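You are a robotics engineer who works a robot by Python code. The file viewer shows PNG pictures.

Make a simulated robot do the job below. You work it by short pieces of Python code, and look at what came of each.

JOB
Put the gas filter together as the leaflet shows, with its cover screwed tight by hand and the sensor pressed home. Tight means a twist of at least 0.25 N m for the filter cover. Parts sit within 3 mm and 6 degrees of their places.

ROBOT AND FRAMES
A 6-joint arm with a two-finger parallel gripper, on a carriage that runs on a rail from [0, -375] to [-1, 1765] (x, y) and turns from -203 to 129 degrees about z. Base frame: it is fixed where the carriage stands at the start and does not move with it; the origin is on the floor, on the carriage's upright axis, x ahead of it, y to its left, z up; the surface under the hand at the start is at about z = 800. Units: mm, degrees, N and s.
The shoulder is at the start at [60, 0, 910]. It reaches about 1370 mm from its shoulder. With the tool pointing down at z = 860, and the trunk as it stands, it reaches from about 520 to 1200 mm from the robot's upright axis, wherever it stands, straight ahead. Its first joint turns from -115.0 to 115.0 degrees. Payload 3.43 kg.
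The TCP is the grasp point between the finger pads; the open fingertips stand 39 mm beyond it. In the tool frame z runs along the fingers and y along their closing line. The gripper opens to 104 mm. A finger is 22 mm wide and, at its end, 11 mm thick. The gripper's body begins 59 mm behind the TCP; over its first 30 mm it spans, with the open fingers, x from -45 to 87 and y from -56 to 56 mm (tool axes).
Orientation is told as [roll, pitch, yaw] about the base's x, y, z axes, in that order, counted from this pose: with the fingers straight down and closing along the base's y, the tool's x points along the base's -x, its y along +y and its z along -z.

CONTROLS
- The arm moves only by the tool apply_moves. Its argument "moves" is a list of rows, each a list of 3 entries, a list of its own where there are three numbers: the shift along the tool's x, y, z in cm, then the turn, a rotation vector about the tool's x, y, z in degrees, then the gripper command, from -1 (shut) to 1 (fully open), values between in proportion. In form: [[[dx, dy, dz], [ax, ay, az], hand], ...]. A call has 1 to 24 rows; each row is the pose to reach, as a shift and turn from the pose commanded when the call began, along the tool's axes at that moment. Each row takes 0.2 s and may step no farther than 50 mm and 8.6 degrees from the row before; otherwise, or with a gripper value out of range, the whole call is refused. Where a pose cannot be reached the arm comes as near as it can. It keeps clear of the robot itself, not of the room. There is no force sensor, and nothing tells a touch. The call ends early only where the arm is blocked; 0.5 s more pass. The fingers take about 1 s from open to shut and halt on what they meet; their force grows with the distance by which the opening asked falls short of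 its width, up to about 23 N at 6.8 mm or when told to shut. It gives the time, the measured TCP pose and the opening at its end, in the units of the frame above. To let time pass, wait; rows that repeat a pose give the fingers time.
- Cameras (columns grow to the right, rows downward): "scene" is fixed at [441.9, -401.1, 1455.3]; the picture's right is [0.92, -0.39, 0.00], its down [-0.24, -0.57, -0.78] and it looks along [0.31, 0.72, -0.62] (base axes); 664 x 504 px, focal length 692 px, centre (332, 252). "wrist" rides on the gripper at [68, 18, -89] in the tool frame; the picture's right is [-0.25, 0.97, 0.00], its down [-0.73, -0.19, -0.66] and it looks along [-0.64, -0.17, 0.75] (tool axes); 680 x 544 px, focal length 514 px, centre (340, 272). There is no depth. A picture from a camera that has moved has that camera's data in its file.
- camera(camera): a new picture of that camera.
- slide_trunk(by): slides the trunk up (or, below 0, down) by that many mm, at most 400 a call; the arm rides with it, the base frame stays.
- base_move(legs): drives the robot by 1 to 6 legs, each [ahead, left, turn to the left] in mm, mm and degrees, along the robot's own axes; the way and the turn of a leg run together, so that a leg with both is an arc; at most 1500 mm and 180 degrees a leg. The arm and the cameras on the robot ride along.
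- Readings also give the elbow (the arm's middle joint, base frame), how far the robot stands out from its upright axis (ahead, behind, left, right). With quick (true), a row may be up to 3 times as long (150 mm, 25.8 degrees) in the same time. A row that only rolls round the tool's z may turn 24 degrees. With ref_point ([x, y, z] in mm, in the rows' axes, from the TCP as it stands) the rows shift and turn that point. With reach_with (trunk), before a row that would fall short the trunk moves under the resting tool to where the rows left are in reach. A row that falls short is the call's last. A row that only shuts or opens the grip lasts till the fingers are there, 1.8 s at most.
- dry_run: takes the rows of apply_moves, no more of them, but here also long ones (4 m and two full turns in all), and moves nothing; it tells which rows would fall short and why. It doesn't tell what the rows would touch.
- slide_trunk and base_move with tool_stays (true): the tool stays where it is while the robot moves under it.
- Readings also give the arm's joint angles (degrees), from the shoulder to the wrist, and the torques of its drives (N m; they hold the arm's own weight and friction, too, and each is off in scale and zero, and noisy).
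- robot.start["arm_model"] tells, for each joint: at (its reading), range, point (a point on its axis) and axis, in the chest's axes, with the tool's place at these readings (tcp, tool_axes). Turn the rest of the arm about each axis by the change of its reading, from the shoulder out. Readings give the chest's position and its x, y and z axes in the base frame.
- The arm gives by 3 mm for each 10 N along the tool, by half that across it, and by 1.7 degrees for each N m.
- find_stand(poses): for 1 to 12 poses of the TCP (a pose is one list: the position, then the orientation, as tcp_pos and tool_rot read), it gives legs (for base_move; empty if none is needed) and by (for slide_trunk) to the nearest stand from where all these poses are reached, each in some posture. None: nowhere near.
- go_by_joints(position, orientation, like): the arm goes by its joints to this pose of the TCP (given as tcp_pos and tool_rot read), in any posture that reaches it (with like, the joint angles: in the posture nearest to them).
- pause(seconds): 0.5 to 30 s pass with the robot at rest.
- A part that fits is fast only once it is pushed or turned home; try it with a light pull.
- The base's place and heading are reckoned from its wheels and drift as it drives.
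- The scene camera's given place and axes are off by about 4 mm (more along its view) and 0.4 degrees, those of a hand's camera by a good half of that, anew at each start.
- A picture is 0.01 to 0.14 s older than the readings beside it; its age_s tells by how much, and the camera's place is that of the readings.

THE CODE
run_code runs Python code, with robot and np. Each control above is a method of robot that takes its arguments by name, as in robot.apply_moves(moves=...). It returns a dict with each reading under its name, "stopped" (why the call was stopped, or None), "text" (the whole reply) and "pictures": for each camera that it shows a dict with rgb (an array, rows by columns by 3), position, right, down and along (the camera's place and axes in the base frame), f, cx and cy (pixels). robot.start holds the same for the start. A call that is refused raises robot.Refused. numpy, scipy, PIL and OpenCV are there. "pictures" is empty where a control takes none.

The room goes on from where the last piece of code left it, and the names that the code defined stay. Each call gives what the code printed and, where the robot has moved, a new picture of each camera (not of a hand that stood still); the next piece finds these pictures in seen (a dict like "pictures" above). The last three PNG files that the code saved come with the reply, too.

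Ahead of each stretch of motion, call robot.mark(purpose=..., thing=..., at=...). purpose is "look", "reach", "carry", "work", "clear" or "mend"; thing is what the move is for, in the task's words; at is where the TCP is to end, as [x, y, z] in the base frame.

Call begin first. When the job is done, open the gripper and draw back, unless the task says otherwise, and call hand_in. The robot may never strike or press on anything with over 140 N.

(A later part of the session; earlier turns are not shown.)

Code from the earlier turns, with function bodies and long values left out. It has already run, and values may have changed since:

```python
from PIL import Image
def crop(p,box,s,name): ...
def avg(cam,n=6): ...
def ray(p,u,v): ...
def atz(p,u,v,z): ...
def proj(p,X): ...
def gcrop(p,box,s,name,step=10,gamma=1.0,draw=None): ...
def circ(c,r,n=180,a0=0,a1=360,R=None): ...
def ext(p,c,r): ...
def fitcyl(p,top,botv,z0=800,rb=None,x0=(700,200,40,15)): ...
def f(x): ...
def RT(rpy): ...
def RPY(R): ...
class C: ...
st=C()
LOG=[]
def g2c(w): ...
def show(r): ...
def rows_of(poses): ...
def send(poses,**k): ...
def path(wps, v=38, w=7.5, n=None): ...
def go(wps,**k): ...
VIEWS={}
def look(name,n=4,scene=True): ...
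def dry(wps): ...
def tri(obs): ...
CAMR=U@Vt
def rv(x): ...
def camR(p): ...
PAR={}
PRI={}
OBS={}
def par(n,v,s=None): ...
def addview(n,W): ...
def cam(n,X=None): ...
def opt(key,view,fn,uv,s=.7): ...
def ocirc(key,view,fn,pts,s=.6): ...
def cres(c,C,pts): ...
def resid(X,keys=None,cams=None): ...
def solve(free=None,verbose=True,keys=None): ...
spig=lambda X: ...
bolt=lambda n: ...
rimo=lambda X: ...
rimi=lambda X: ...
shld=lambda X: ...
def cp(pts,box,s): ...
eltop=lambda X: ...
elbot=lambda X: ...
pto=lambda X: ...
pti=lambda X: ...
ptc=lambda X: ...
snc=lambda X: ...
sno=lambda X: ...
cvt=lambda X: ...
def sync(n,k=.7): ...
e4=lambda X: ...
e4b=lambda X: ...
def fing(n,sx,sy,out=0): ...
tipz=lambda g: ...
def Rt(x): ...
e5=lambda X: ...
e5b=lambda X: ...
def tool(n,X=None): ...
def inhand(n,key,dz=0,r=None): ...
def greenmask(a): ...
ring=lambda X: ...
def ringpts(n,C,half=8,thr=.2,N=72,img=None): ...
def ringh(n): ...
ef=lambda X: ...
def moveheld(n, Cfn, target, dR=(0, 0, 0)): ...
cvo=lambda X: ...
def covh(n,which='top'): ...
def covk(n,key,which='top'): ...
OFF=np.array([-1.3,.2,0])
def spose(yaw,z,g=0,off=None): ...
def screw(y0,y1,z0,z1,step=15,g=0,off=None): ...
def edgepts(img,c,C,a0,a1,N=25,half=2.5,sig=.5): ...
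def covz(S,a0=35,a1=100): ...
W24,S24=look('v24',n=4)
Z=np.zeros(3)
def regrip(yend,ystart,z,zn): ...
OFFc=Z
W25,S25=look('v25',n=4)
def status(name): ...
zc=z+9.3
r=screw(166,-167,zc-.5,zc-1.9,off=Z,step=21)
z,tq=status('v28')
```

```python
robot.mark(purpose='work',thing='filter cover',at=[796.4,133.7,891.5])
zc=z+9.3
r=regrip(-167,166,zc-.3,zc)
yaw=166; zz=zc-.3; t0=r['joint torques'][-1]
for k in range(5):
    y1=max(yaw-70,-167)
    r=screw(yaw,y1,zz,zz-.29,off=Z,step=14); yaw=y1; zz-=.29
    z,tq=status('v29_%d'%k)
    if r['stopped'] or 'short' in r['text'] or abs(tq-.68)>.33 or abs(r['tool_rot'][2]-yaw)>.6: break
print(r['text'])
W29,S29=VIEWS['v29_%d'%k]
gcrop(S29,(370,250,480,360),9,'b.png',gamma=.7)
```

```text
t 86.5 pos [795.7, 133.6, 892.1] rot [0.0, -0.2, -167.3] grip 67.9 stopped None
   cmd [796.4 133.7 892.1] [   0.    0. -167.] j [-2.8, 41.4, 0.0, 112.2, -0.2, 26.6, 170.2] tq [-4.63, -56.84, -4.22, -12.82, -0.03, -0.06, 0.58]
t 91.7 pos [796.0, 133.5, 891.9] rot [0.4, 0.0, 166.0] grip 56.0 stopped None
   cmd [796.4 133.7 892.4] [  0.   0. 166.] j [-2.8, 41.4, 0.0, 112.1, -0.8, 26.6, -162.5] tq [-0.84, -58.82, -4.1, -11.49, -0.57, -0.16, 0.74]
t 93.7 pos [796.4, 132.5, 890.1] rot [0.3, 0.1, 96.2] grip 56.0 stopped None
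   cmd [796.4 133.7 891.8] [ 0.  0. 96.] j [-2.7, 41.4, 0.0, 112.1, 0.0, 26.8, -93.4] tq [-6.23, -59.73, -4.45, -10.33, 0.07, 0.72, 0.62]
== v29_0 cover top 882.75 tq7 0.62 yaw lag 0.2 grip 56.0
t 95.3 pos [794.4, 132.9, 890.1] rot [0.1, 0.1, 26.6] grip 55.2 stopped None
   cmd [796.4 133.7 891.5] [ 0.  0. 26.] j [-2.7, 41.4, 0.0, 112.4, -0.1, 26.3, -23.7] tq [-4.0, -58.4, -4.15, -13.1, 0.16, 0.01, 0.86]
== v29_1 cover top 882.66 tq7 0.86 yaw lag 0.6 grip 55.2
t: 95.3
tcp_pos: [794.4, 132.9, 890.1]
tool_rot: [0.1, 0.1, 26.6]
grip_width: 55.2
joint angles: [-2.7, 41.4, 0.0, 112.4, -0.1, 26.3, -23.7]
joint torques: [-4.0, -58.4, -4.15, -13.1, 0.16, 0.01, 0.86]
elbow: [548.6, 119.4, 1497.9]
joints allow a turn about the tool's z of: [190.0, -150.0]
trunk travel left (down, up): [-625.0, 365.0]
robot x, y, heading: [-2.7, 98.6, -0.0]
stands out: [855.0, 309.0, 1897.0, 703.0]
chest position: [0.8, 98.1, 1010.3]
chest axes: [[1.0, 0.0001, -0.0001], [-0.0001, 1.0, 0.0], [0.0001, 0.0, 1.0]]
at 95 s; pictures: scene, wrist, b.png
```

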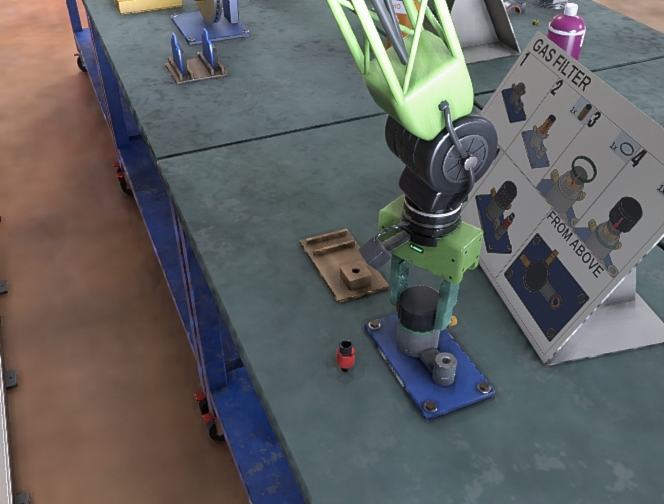

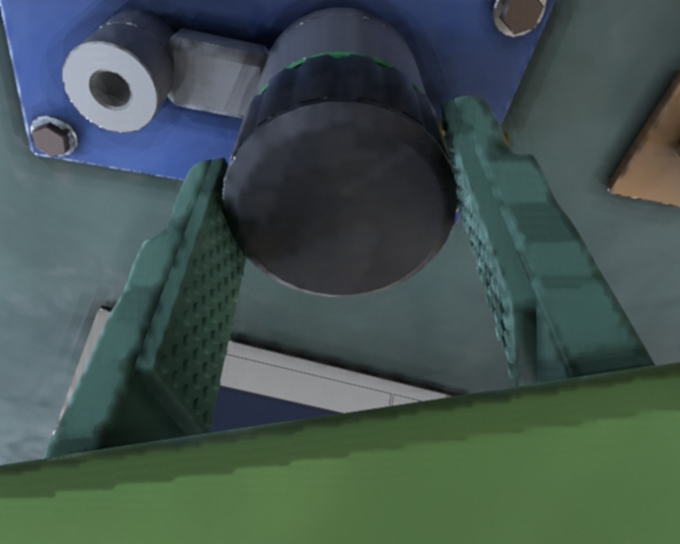

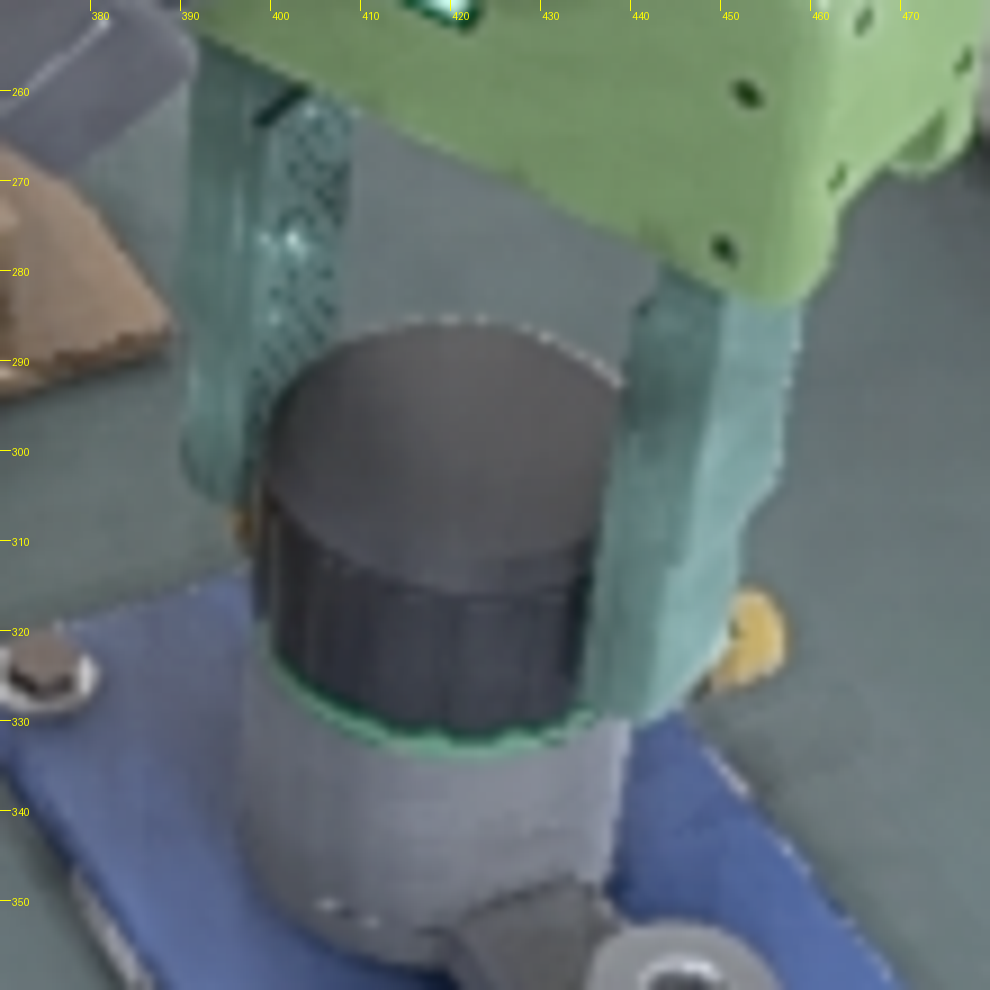

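```python
def ribs(names,fn='a.png'):
    ims=[VIEWS[n][0]['rgb'][35:135,225:455] for n in names]
    a=np.vstack(ims); Image.fromarray((255*(a/255.)**.55).astype(np.uint8)).resize((230*5,a.shape[0]*5),Image.BICUBIC).save(fn)
ribs(['v29_0','v29_1'])
for l in LOG[-14:]: print(l['t'],l['tool_rot'],l['grip_width'],l['joint torques'][-3:])
```

```text
55.4 [0.0, 0.1, -165.0] 67.9 [-0.02, -0.25, 0.7]
60.3 [0.0, -0.1, 162.9] 55.0 [-0.14, -0.2, 0.64]
62.9 [0.0, 0.3, -0.1] 55.0 [-0.18, -1.2, 0.65]
65.2 [0.0, 0.0, -167.1] 55.0 [-0.1, 1.32, 0.4]
65.9 [0.0, 0.0, -167.2] 68.1 [-0.16, -0.04, 0.68]
71.0 [0.1, 0.1, 165.9] 55.5 [-0.38, 0.26, 0.67]
75.4 [0.0, -0.1, -167.3] 54.9 [-0.44, 0.3, 0.46]
76.2 [-0.2, 0.0, -167.1] 67.4 [-0.21, -0.21, 0.61]
81.4 [0.2, 0.1, 165.8] 55.2 [-0.03, -0.33, 0.78]
85.8 [-0.1, -0.2, -167.2] 55.2 [0.03, -0.51, 0.66]
86.5 [0.0, -0.2, -167.3] 67.9 [-0.03, -0.06, 0.58]
91.7 [0.4, 0.0, 166.0] 56.0 [-0.57, -0.16, 0.74]
93.7 [0.3, 0.1, 96.2] 56.0 [0.07, 0.72, 0.62]
95.3 [0.1, 0.1, 26.6] 55.2 [0.16, 0.01, 0.86]
at 95 s; pictures: a.png
```

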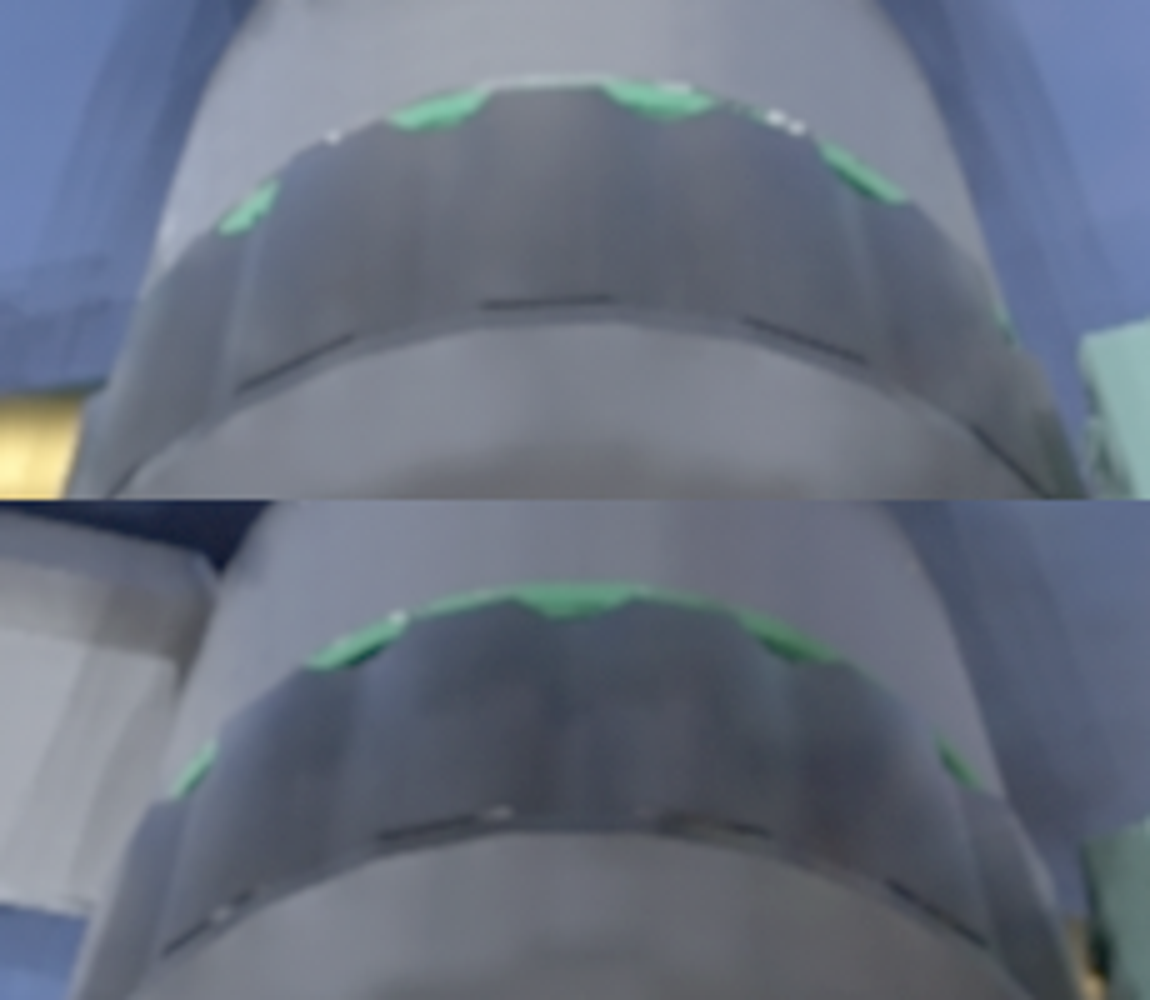

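```python
robot.mark(purpose='work',thing='filter cover',at=[796.3,133.7,891])
def yawcam(n):
    W=VIEWS[n][0]; return RPY(camR(W)@CAMR.T)[2]
print(yawcam('v29_0'),yawcam('v29_1'))
names=['v29_1']
for k,y1 in enumerate((22,17)):
    r=send([spose((yaw+y1)/2,891.0,0,Z),spose(y1,891.0,0,Z)]); yaw=y1
    z,tq=status('v30_%d'%k); names.append('v30_%d'%k); print(yawcam(names[-1]))
ribs(names)
```

```text
96.13521118906728 26.48256555880551
t 96.3 pos [795.4, 134.5, 891.3] rot [0.0, 0.1, 23.1] grip 54.6 stopped None
   cmd [796.4 133.7 891. ] [ 0.  0. 22.] j [-2.8, 41.4, 0.0, 112.2, -0.1, 26.4, -20.2] tq [-3.94, -57.73, -3.9, -11.24, 0.52, -0.08, 1.23]
== v30_0 cover top 882.73 tq7 1.23 yaw lag 1.1 grip 54.6
23.040105274825386
t 97.0 pos [795.1, 134.4, 891.2] rot [-0.2, 0.0, 18.2] grip 55.4 stopped None
   cmd [796.4 133.7 891. ] [ 0.  0. 17.] j [-2.8, 41.4, 0.0, 112.3, -0.2, 26.3, -15.4] tq [-3.55, -55.5, -3.96, -10.8, 0.66, 0.04, 1.32]
== v30_1 cover top 882.79 tq7 1.32 yaw lag 1.2 grip 55.4
18.305595362398748
at 97 s; pictures: scene, wrist, a.png
```

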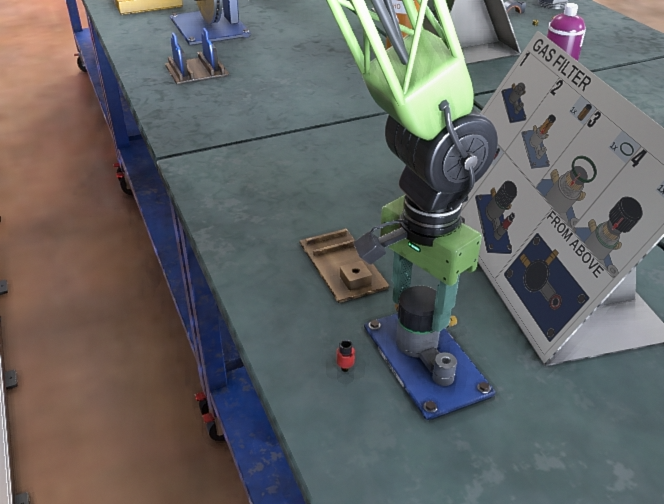

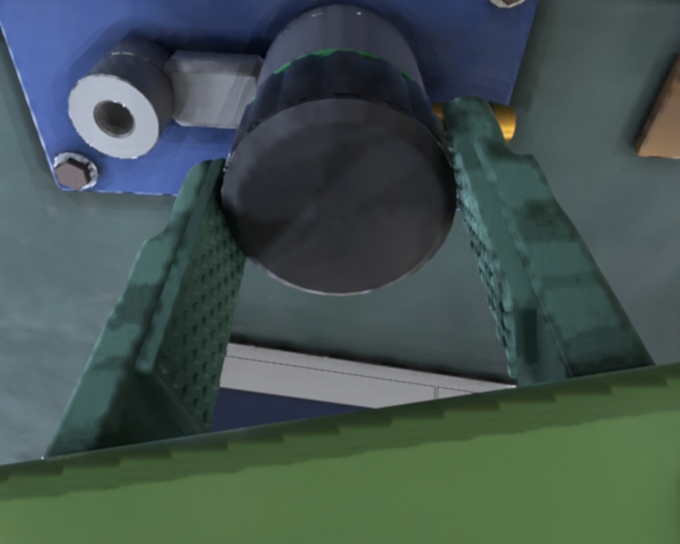

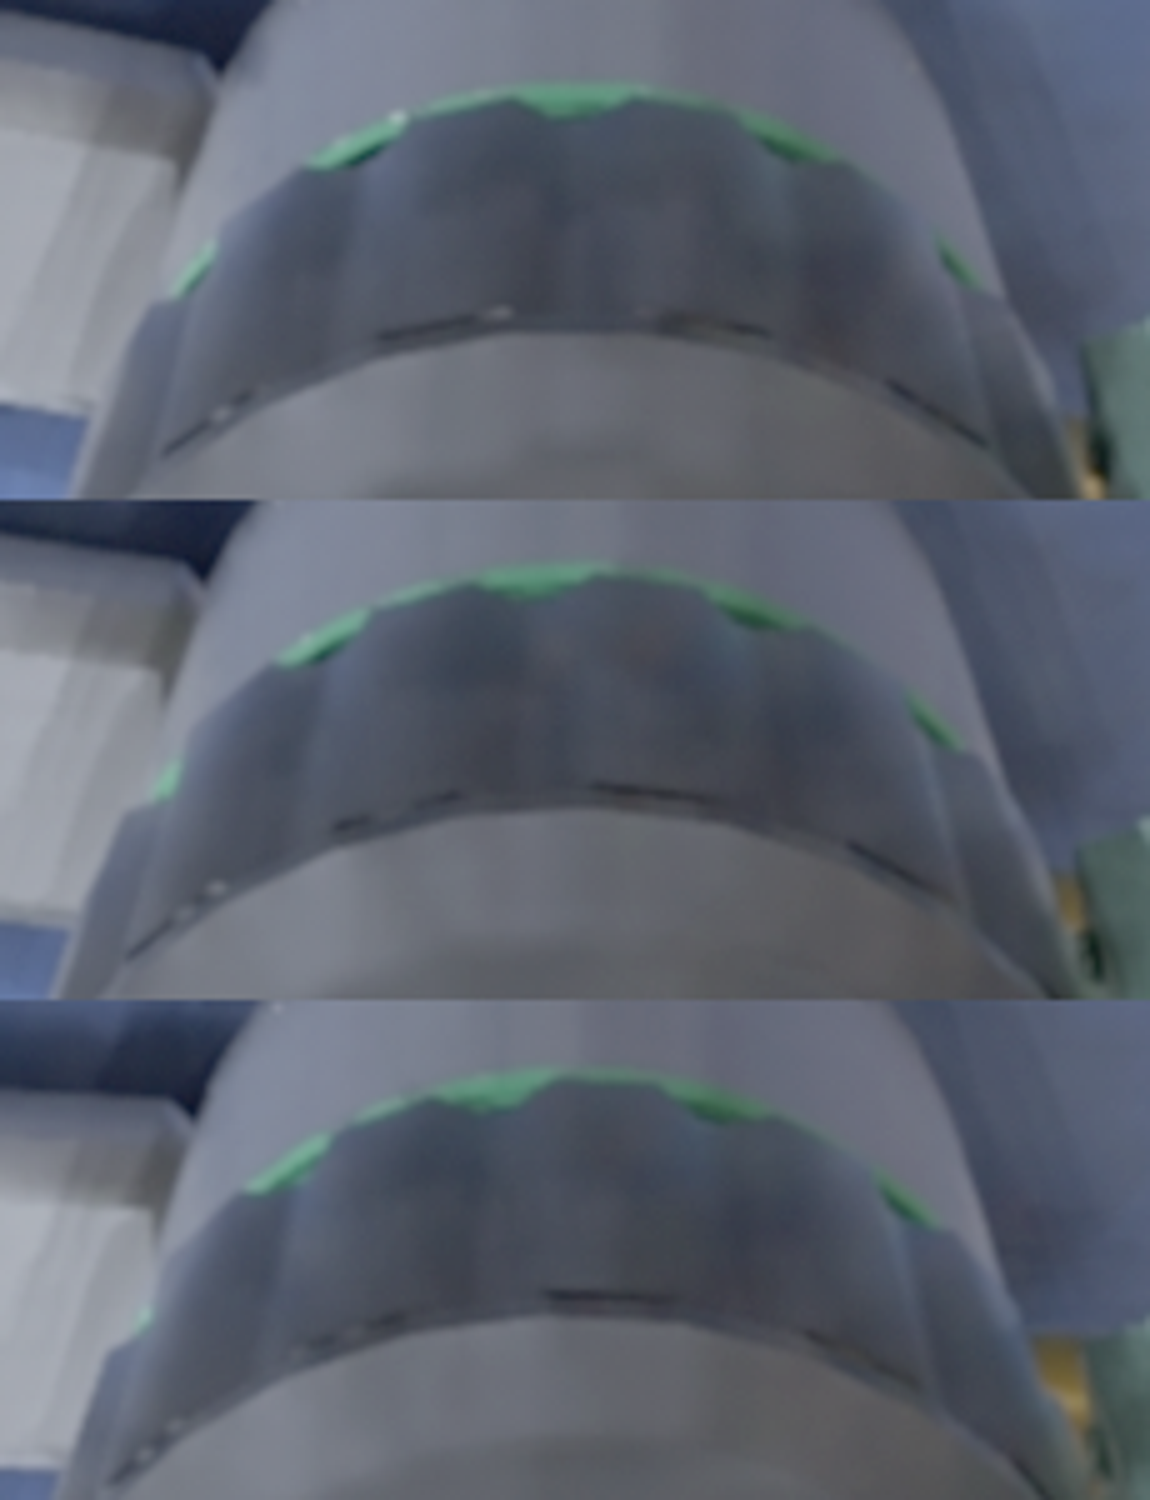

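```python
par('Sr',[812,832,11.3]); par('St',4.8)
sb=lambda X:(np.r_[X['Sn'][:2],X['Sr'][0]],X['Sr'][2]); stp=lambda X:(np.r_[X['Sn'][:2],X['Sr'][1]],X['Sr'][2]); sft=lambda X:(np.r_[X['Sn'][:2],X['zt']],X['St'][0])
B=(320,230)
ocirc('sb17','W17',sb,cp([(440,205),(330,235),(550,220),(250,305),(630,285),(225,380)],B,8),.7)
ocirc('st17','W17',stp,cp([(460,452),(300,505),(610,485),(689,600),(228,610),(270,710),(660,690)],B,8),.9)
ocirc('sf17','W17',sft,cp([(430,135),(360,165),(495,165),(340,200)],B,8),.7)
ocirc('sn17c','W17',sno,cp([(305,820),(645,805),(470,697),(470,928)],B,8),.7)
B=(0,220)
ocirc('sb4','W4',sb,cp([(520,157),(650,187),(745,310),(440,190),(715,240)],B,6),.7)
ocirc('st4','W4',stp,cp([(293,420),(430,335),(666,500),(590,578),(340,352),(590,395)],B,6),.9)
ocirc('sf4','W4',sft,cp([(640,103),(585,128),(705,135),(720,175)],B,6),.7)
ocirc('sbS','S',sb,cp([(452,433),(385,410),(525,410)],(300,325),10),.5)
B=(0,30)
ocirc('po17','W17',pto,cp([(75,710),(297,870),(195,963),(240,780),(60,925)],B,4),.8)
ocirc('pi17','W17',pti,cp([(55,825),(110,790),(210,865),(160,902)],B,4),.8)
for k in ('c18z','c18t'): pass
free=['Sr','St','Sn','port','zt','v_W17','v_W4','wc','sc','H','b1','b2','bz']
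solve(free,verbose=False)
print({k:round(float(np.sqrt(np.mean(v**2))*OBS[k][4]),1) for k,v in resid(PAR).items() if k[:2] in('sb','st','sf','sn','po','pi','pc')})
for n in ('Sr','St','Sn','port','zt','H'): print(n,PAR[n].round(2))
```

```text
{'pc3': 0.1, 'pcS': 0.2, 'po3': 0.9, 'poS': 0.2, 'pi3': 0.6, 'snS': 0.0, 'sn2': 1.2, 'sn3': 0.6, 'sn4': 0.5, 'sn4c': 0.3, 'pc5': 0.1, 'po5': 0.4, 'pi5': 0.2, 'pc6': 0.3, 'pc5c': 0.4, 'pc8': 0.7, 'pc9': 0.8, 'pc13': 1.7, 'pc14': 0.9, 'sn17': 1.1, 'pc17': 1.0, 'sn19': 1.5, 'sn20': 1.3, 'sn21': 1.8, 'sb17': 0.3, 'st17': 0.4, 'sf17': 0.7, 'sn17c': 0.5, 'sb4': 0.6, 'st4': 0.5, 'sf4': 0.5, 'sbS': 0.2, 'po17': 0.3, 'pi17': 0.9}
Sr [813.72 831.55  11.08]
St [4.46]
Sn [694.28 133.71 844.44   8.06]
port [796.27  67.63 838.45  12.95   5.68]
zt [799.2]
H [796.09 133.63]
at 97 s; pictures: none, as the robot has not moved
```

```python
wps=[((796,133.7,912),(0,0,18),68),((786,133.7,928),(0,0,26),66),((722,133.7,922),(0,0,72),42),((695,133.7,898),(0,0,89),38),((694.3,133.7,884),(0,0,90),38)]
t1=dry([(w[0],w[1]) for w in wps]+[((694.3,133.7,842),(0,0,90)),((720,110,890),(0,0,90)),((796.3,67.6,890),(0,0,90)),((796.3,67.6,860),(0,0,90))]); print(t1)
if 'every' in t1:
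    robot.mark(purpose='clear',thing='filter cover',at=[796,133.7,925])
    r=send([spose(18,891.0,0,Z),spose(18,891.0,68,Z)])
    robot.mark(purpose='reach',thing='sensor',at=[694.3,133.7,884])
    r=go(wps,v=24,w=8)
    W31,S31=look('v31'); addview('W31',W31)
    gcrop(W31,(240,20,440,220),6,'a.png',gamma=.7)
    gcrop(S31,(310,280,470,400),7,'b.png',gamma=.7)
```

```text
every row is in reach
t 97.6 pos [793.3, 133.6, 888.7] rot [-0.2, 0.0, 18.2] grip 67.7 stopped None
   cmd [796.4 133.7 891. ] [ 0.  0. 18.] j [-2.8, 41.4, 0.0, 112.5, -0.1, 26.1, -15.4] tq [-3.99, -57.48, -4.7, -12.72, -0.01, -0.08, 0.66]
t 100.7 pos [692.7, 134.3, 884.8] rot [0.1, -0.1, 89.8] grip 38.5 stopped None
   cmd [694.3 133.7 884. ] [ 0.  0. 90.] j [-3.1, 37.8, 0.0, 125.7, 0.5, 16.6, -87.1] tq [-4.42, -51.41, -3.77, -9.42, -0.17, -0.28, 0.67]
W31 cam-derived [692.3 134.3 883.6] [ 0.11 -0.32 89.72] read [692.7 134.3 884.8] [ 0.1 -0.1 89.8]
at 101 s; pictures: scene, wrist, a.png, b.png
```

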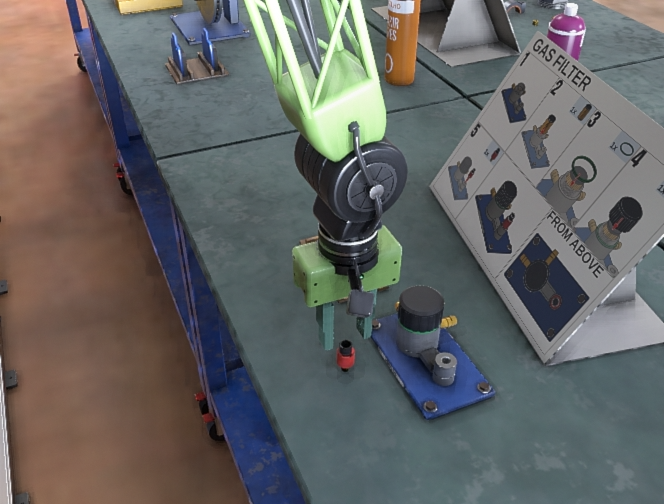

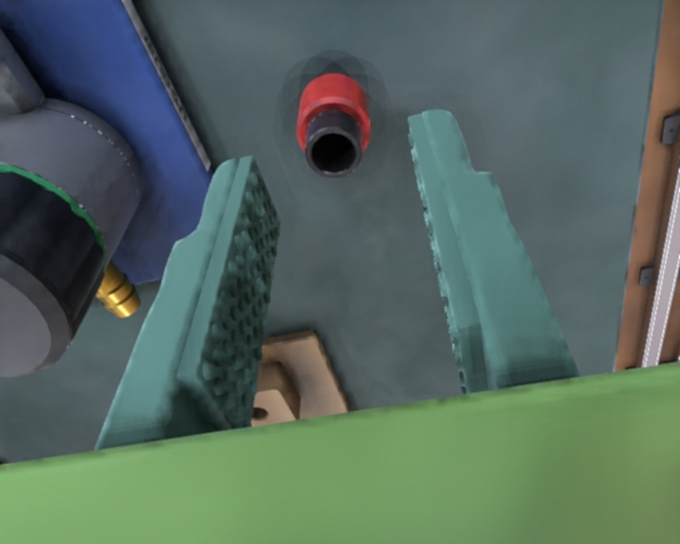

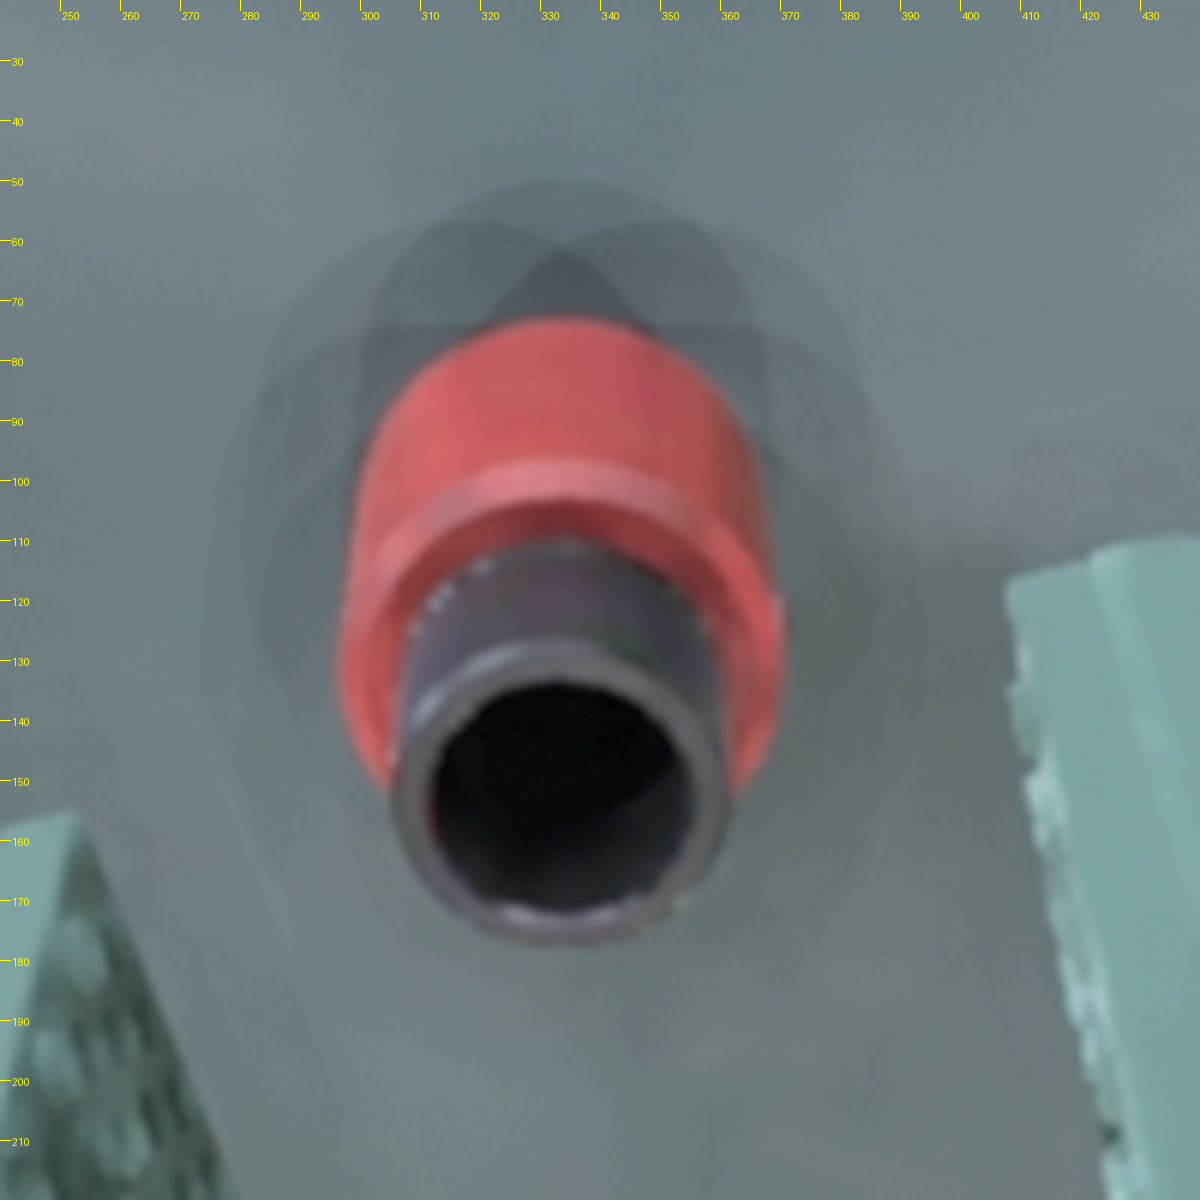

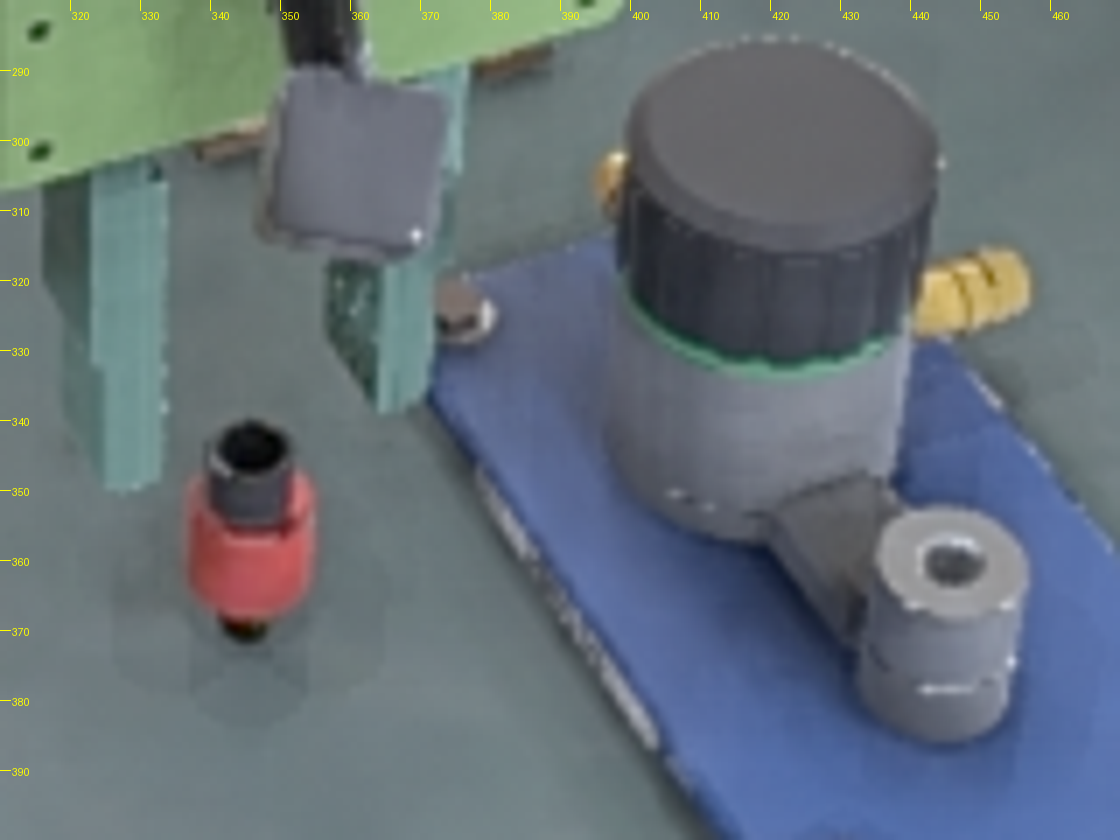

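```python
B=(240,20); PRI['v_W31'][1][:3]=.8
ocirc('sn31','W31',sno,cp([(392,800),(732,795),(560,640),(562,948),(445,905),(685,900),(440,690)],B,6),.7)
ocirc('sb31','W31',sb,cp([(562,315),(440,360),(690,360),(375,440),(750,440)],B,6),.7)
ocirc('st31','W31',stp,cp([(565,458),(338,660),(788,645),(420,510),(710,510),(375,770),(750,775)],B,6),.9)
solve(['v_W31','Sn','Sr'],verbose=False)
print({k:round(float(np.sqrt(np.mean(v**2))*OBS[k][4]),1) for k,v in resid(PAR).items() if '31' in k},PAR['Sn'],PAR['Sr'],tool('W31')[0])
sync('W31',.75)
o=(0,0,90); fin=np.r_[PAR['Sn'][:2],842.0]
robot.mark(purpose='reach',thing='sensor',at=[float(x) for x in fin])
r=go([(np.r_[fin[:2],868],o,37),(fin,o,31)],v=11)
W32,S32=look('v32'); addview('W32',W32)
gcrop(W32,(240,100,440,320),5,'a.png',gamma=.7)
gcrop(S32,(300,310,400,400),9,'b.png',gamma=.7)
```

```text
{'b313': 0.6, 'b319': 0.7, 'sn31': 0.3, 'sb31': 0.4, 'st31': 0.4} [694.27646785 133.71076392 844.43061954   7.97872802] [813.67074995 831.55453727  11.03774216] [692.74244813 133.59867481 884.66876834]
sync [693.1 133.6 884.5] [ 0.09 -0.15 89.82]
t 102.1 pos [694.5, 133.5, 841.3] rot [-0.2, 0.5, 90.1] grip 31.1 stopped None
   cmd [694.3 133.7 842. ] [ 0.  0. 90.] j [-3.4, 41.6, 0.0, 126.2, -2.5, 12.2, -84.2] tq [-4.7, -54.54, -4.2, -7.84, -0.13, -0.22, 0.71]
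W32 cam-derived [693.1 134.9 841.7] [-5.000e-02  3.700e-01  9.007e+01] read [694.5 133.5 841.3] [-0.2  0.5 90.1]
at 102 s; pictures: scene, wrist, a.png, b.png
```

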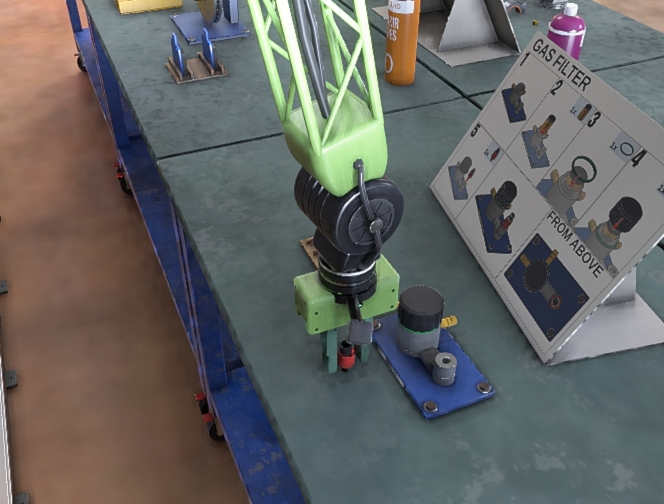

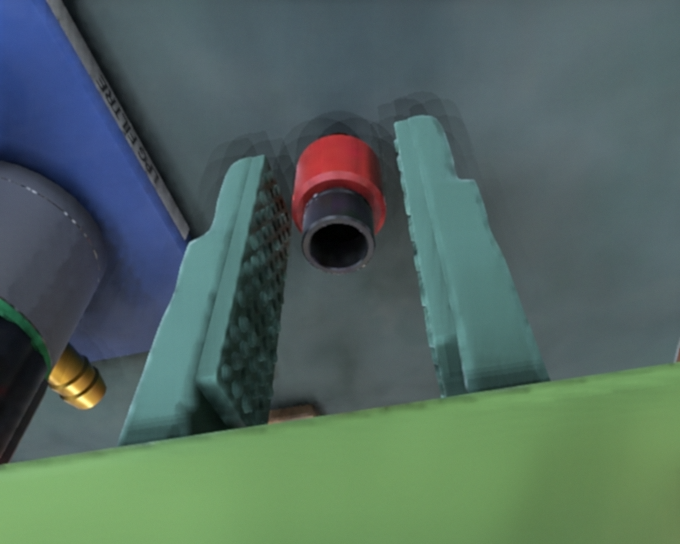

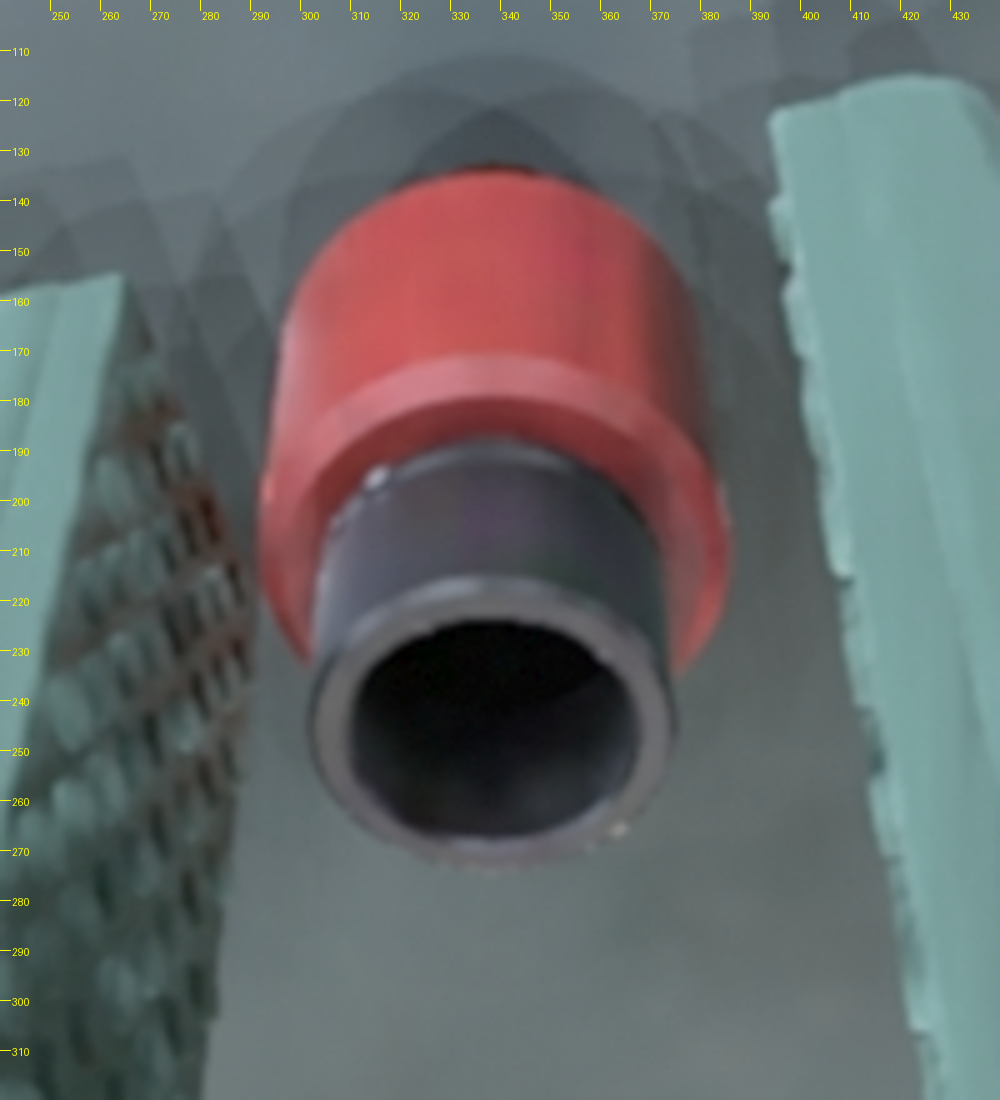

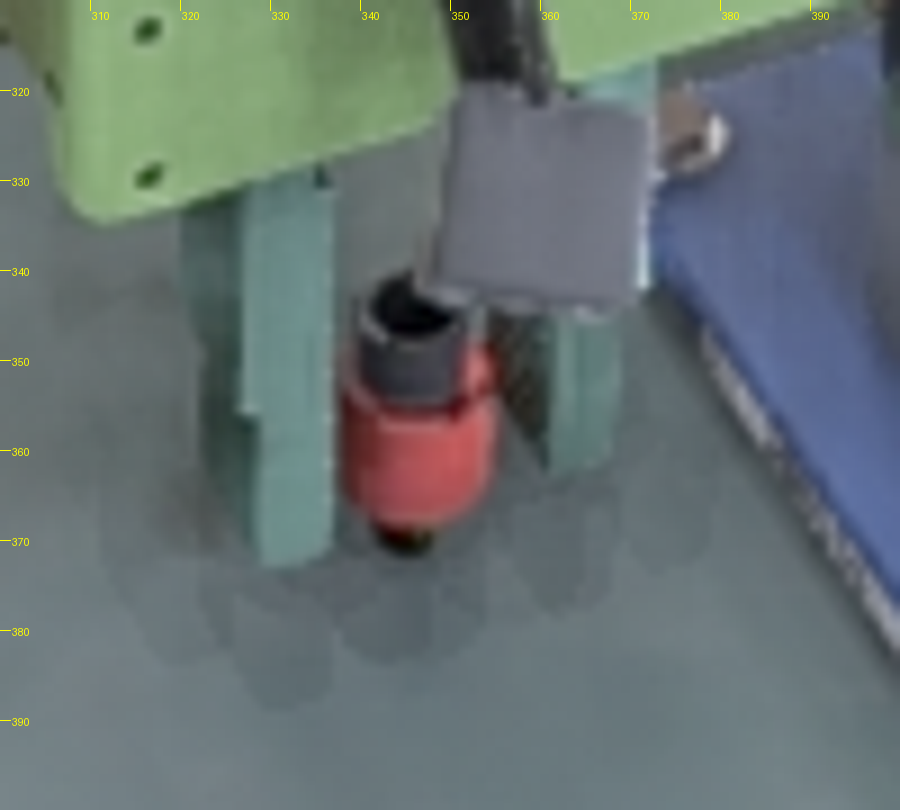

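```python
robot.mark(purpose='reach',thing='sensor',at=[float(x) for x in st.p])
r=send([(st.p.copy(),st.R,0)]*2)
W33,S33=look('v33',n=3); addview('W33',W33)
o=(0,0,90); tgt=(796.3,67.6,885.5)
if 19<r['grip_width']<25:
    robot.mark(purpose='carry',thing='sensor',at=list(tgt))
    r=go([((695,132,865),o,0),((735,85,893),o,0),((788,68.5,896),o,0),(tgt,o,0)],v=20)
    W34,S34=look('v34'); addview('W34',W34)
    gcrop(W34,(240,60,440,300),5,'a.png',gamma=.7)
    gcrop(S34,(405,300,495,390),10,'b.png',gamma=.7)
```

```text
t 102.9 pos [694.4, 133.5, 841.6] rot [-0.2, 0.5, 90.1] grip 21.5 stopped None
   cmd [694.3 133.7 842. ] [ 0.  0. 90.] j [-3.4, 41.6, 0.0, 126.2, -2.5, 12.1, -84.2] tq [-4.18, -54.53, -4.2, -8.15, -0.12, -0.1, 0.69]
W33 cam-derived [693.  134.9 841.9] [-7.000e-02  3.700e-01  9.007e+01] read [694.4 133.5 841.6] [-0.2  0.5 90.1]
t 105.5 pos [797.8, 66.9, 886.4] rot [-0.2, 0.5, 90.1] grip 21.5 stopped None
   cmd [796.3  67.6 885.5] [ 0.  0. 90.] j [2.3, 41.8, 0.0, 112.3, -1.2, 25.8, -91.3] tq [-4.22, -58.72, -3.79, -11.88, -0.07, -0.2, 0.64]
W34 cam-derived [796.5  68.7 886.7] [-0.15  0.38 90.02] read [797.8  66.9 886.4] [-0.2  0.5 90.1]
at 106 s; pictures: scene, wrist, a.png, b.png
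```

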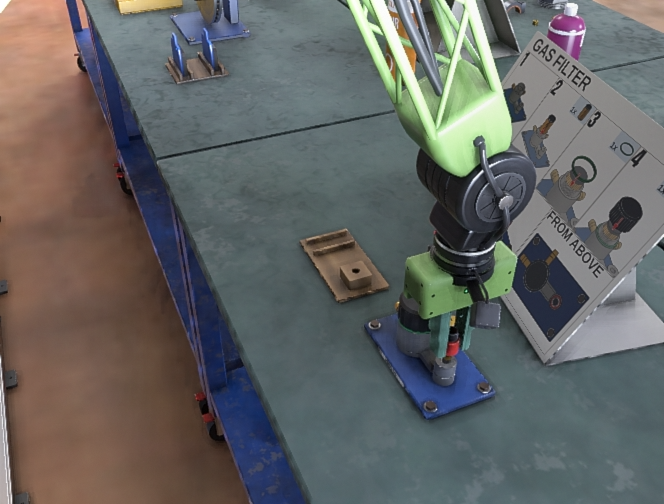

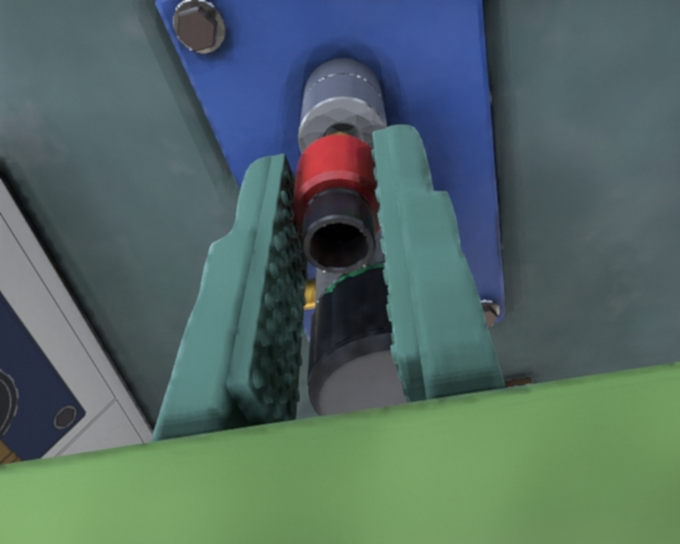

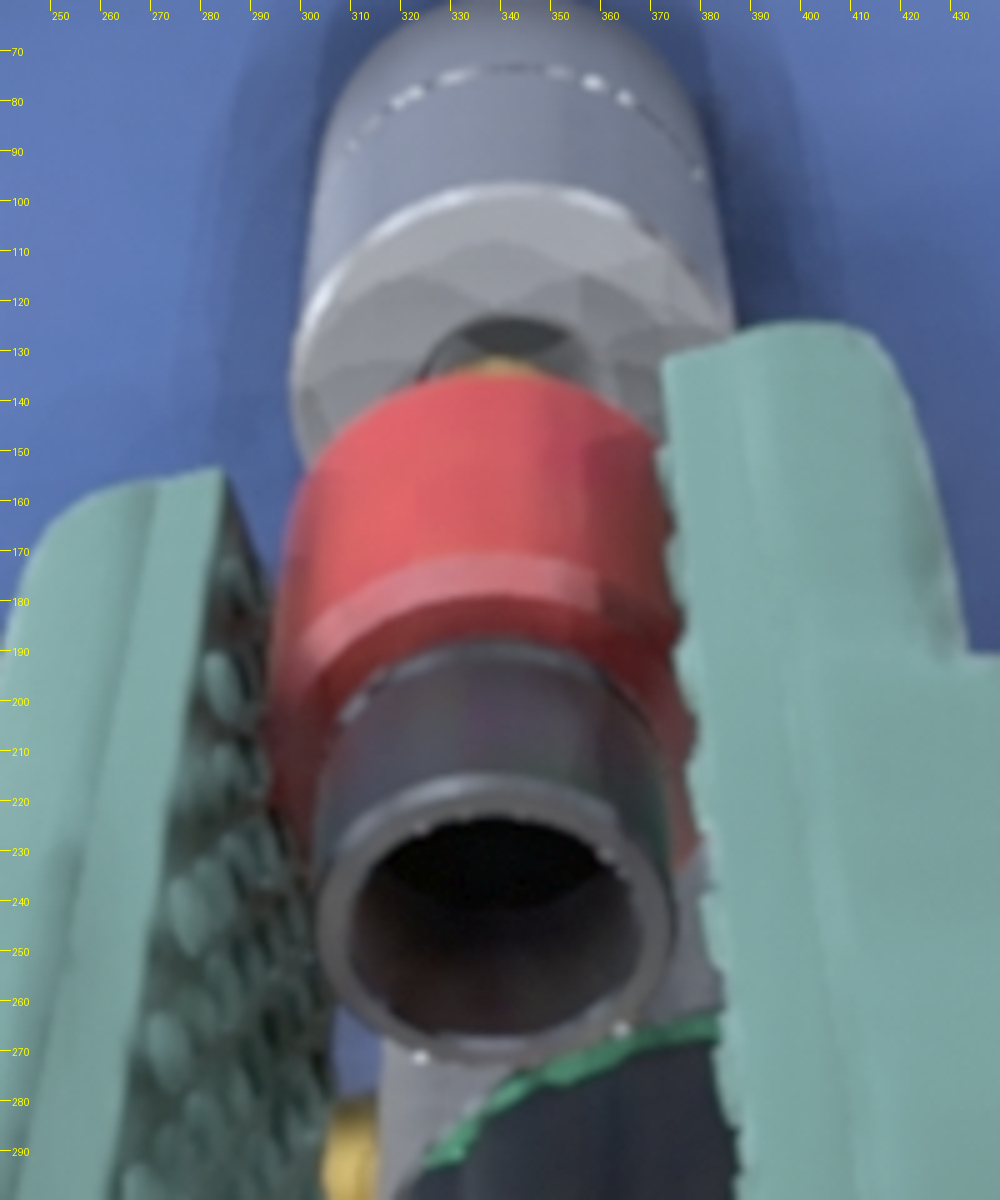

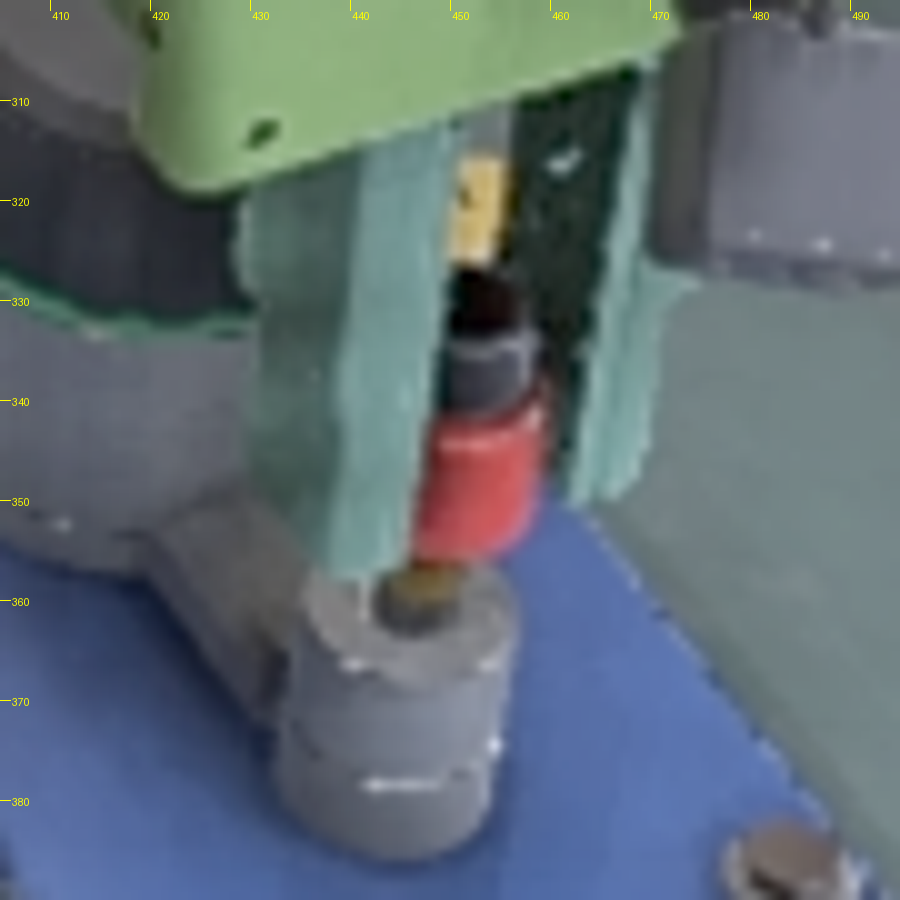

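```python
par('Sh',[0,0,-2.5,0,0],[3,1,2,1,2])
def senh(n,which,key='Sh'):
    def fn(X):
        p,R=tool(n,X); h=X[key]; Q=R@Rt(h[3:5]); t=X['Sn'][2]
        dz,rr={'top':(0,X['Sn'][3]),'rt':(t-X['Sr'][1],X['Sr'][2]),'rb':(t-X['Sr'][0],X['Sr'][2]),'foot':(t-X['zt'][0],X['St'][0])}[which]
        return (p+R@h[:3]+Q[:,2]*dz,rr,Q)
    return fn
for n in ('W32','W34'): PRI['v_'+n][1][:3]=.8
B=(240,100)
ocirc('sn32','W32',sno,cp([(307,730),(680,725),(495,576),(495,868),(380,835),(620,830),(370,622)],B,5),.7)
ocirc('sb32','W32',sb,cp([(495,171),(380,200),(610,200),(300,280),(680,280)],B,5),.7)
ocirc('st32','W32',stp,cp([(495,353),(258,540),(731,550),(360,393),(630,393),(300,655),(690,660)],B,5),.9)
ocirc('sf32','W32',sft,cp([(495,162)],B,5),.7)
B=(240,60)
ocirc('h34t','W34',senh('W34','top'),cp([(310,930),(678,920),(495,773),(495,1066),(418,1055),(622,1030),(370,820)],B,5),.7)
ocirc('h34rb','W34',senh('W34','rb'),cp([(500,374),(380,403),(610,400),(305,480),(660,445)],B,5),.7)
ocirc('h34rt','W34',senh('W34','rt'),cp([(495,552),(360,594),(590,570)],B,5),.9)
ocirc('h34f','W34',senh('W34','foot'),cp([(502,357),(462,367),(545,370)],B,5),.7)
ocirc('po34','W34',pto,cp([(515,182),(400,215),(620,210),(315,300),(289,385),(305,460),(720,305)],B,5),.7)
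ocirc('pi34','W34',pti,cp([(510,315),(450,335),(570,335),(420,378)],B,5),.8)
opt('b434','W34',bolt('b4'),(196.5,31),1.5)
B=(405,300)
ocirc('h34rbS','S',senh('W34','rb'),cp([(465,562),(415,545),(520,538)],B,10),.5)
ocirc('h34fS','S',senh('W34','foot'),cp([(427,605),(395,585),(458,585)],B,10),.6)
ocirc('h34tS','S',senh('W34','top'),cp([(480,352),(535,320),(485,265)],B,10),.8)
solve(['Sh','v_W32','v_W34','Sn','Sr','St','port','wc','sc'],verbose=False)
print({k:round(float(np.sqrt(np.mean(v**2))*OBS[k][4]),1) for k,v in resid(PAR).items() if '34' in k or '32' in k})
for n in ('Sh','Sr','St','Sn','port','v_W34'): print(n,PAR[n].round(2))
c=senh('W34','foot')(PAR); print('foot',c[0],c[2][:,2],'tool',tool('W34')[0],RPY(tool('W34')[1]))
p,R=tool('W32'); print('at grasp',R.T@(PAR['Sn'][:3]-p),R.T@np.array([0,0,-1]))
cw=cam('W34')
gcrop(W34,(270,80,410,200),8,'a.png',gamma=.7,draw=[(proj(cw,circ(*pto(PAR),60)),(255,255,0)),(proj(cw,circ(*pti(PAR),40)),(255,255,0)),(proj(cw,circ(c[0],c[1],40,R=c[2])),(0,0,255))])
```

```text
{'b32': 0.6, 'b34': 0.3, 'b320': 0.1, 'b321': 0.5, 'sn32': 0.6, 'sb32': 0.7, 'st32': 0.4, 'sf32': 0.0, 'h34t': 0.5, 'h34rb': 0.5, 'h34rt': 0.5, 'h34f': 0.5, 'po34': 0.4, 'pi34': 0.6, 'b434': 0.6, 'h34rbS': 0.6, 'h34fS': 0.4, 'h34tS': 0.3}
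Sh [ 0.23  0.04 -2.21 -0.08 -0.1 ]
Sr [813.72 831.56  11.01]
St [4.55]
Sn [694.27 133.7  844.41   7.97]
port [796.29  67.62 838.44  13.01   5.62]
v_W34 [-0.14 -0.6   0.   -0.01  0.02 -0.01]
foot [797.03777797  66.72603424 843.55988997] [ 0.00135175 -0.00609311 -0.99998052] tool [797.01950204  67.20933934 886.55230042] [-0.15853494  0.44695488 90.04992391]
at grasp [ 0.52059812  0.01830692 -2.59291309] [-0.00715955  0.00138842  0.99997341]
at 106 s; pictures: a.png
```

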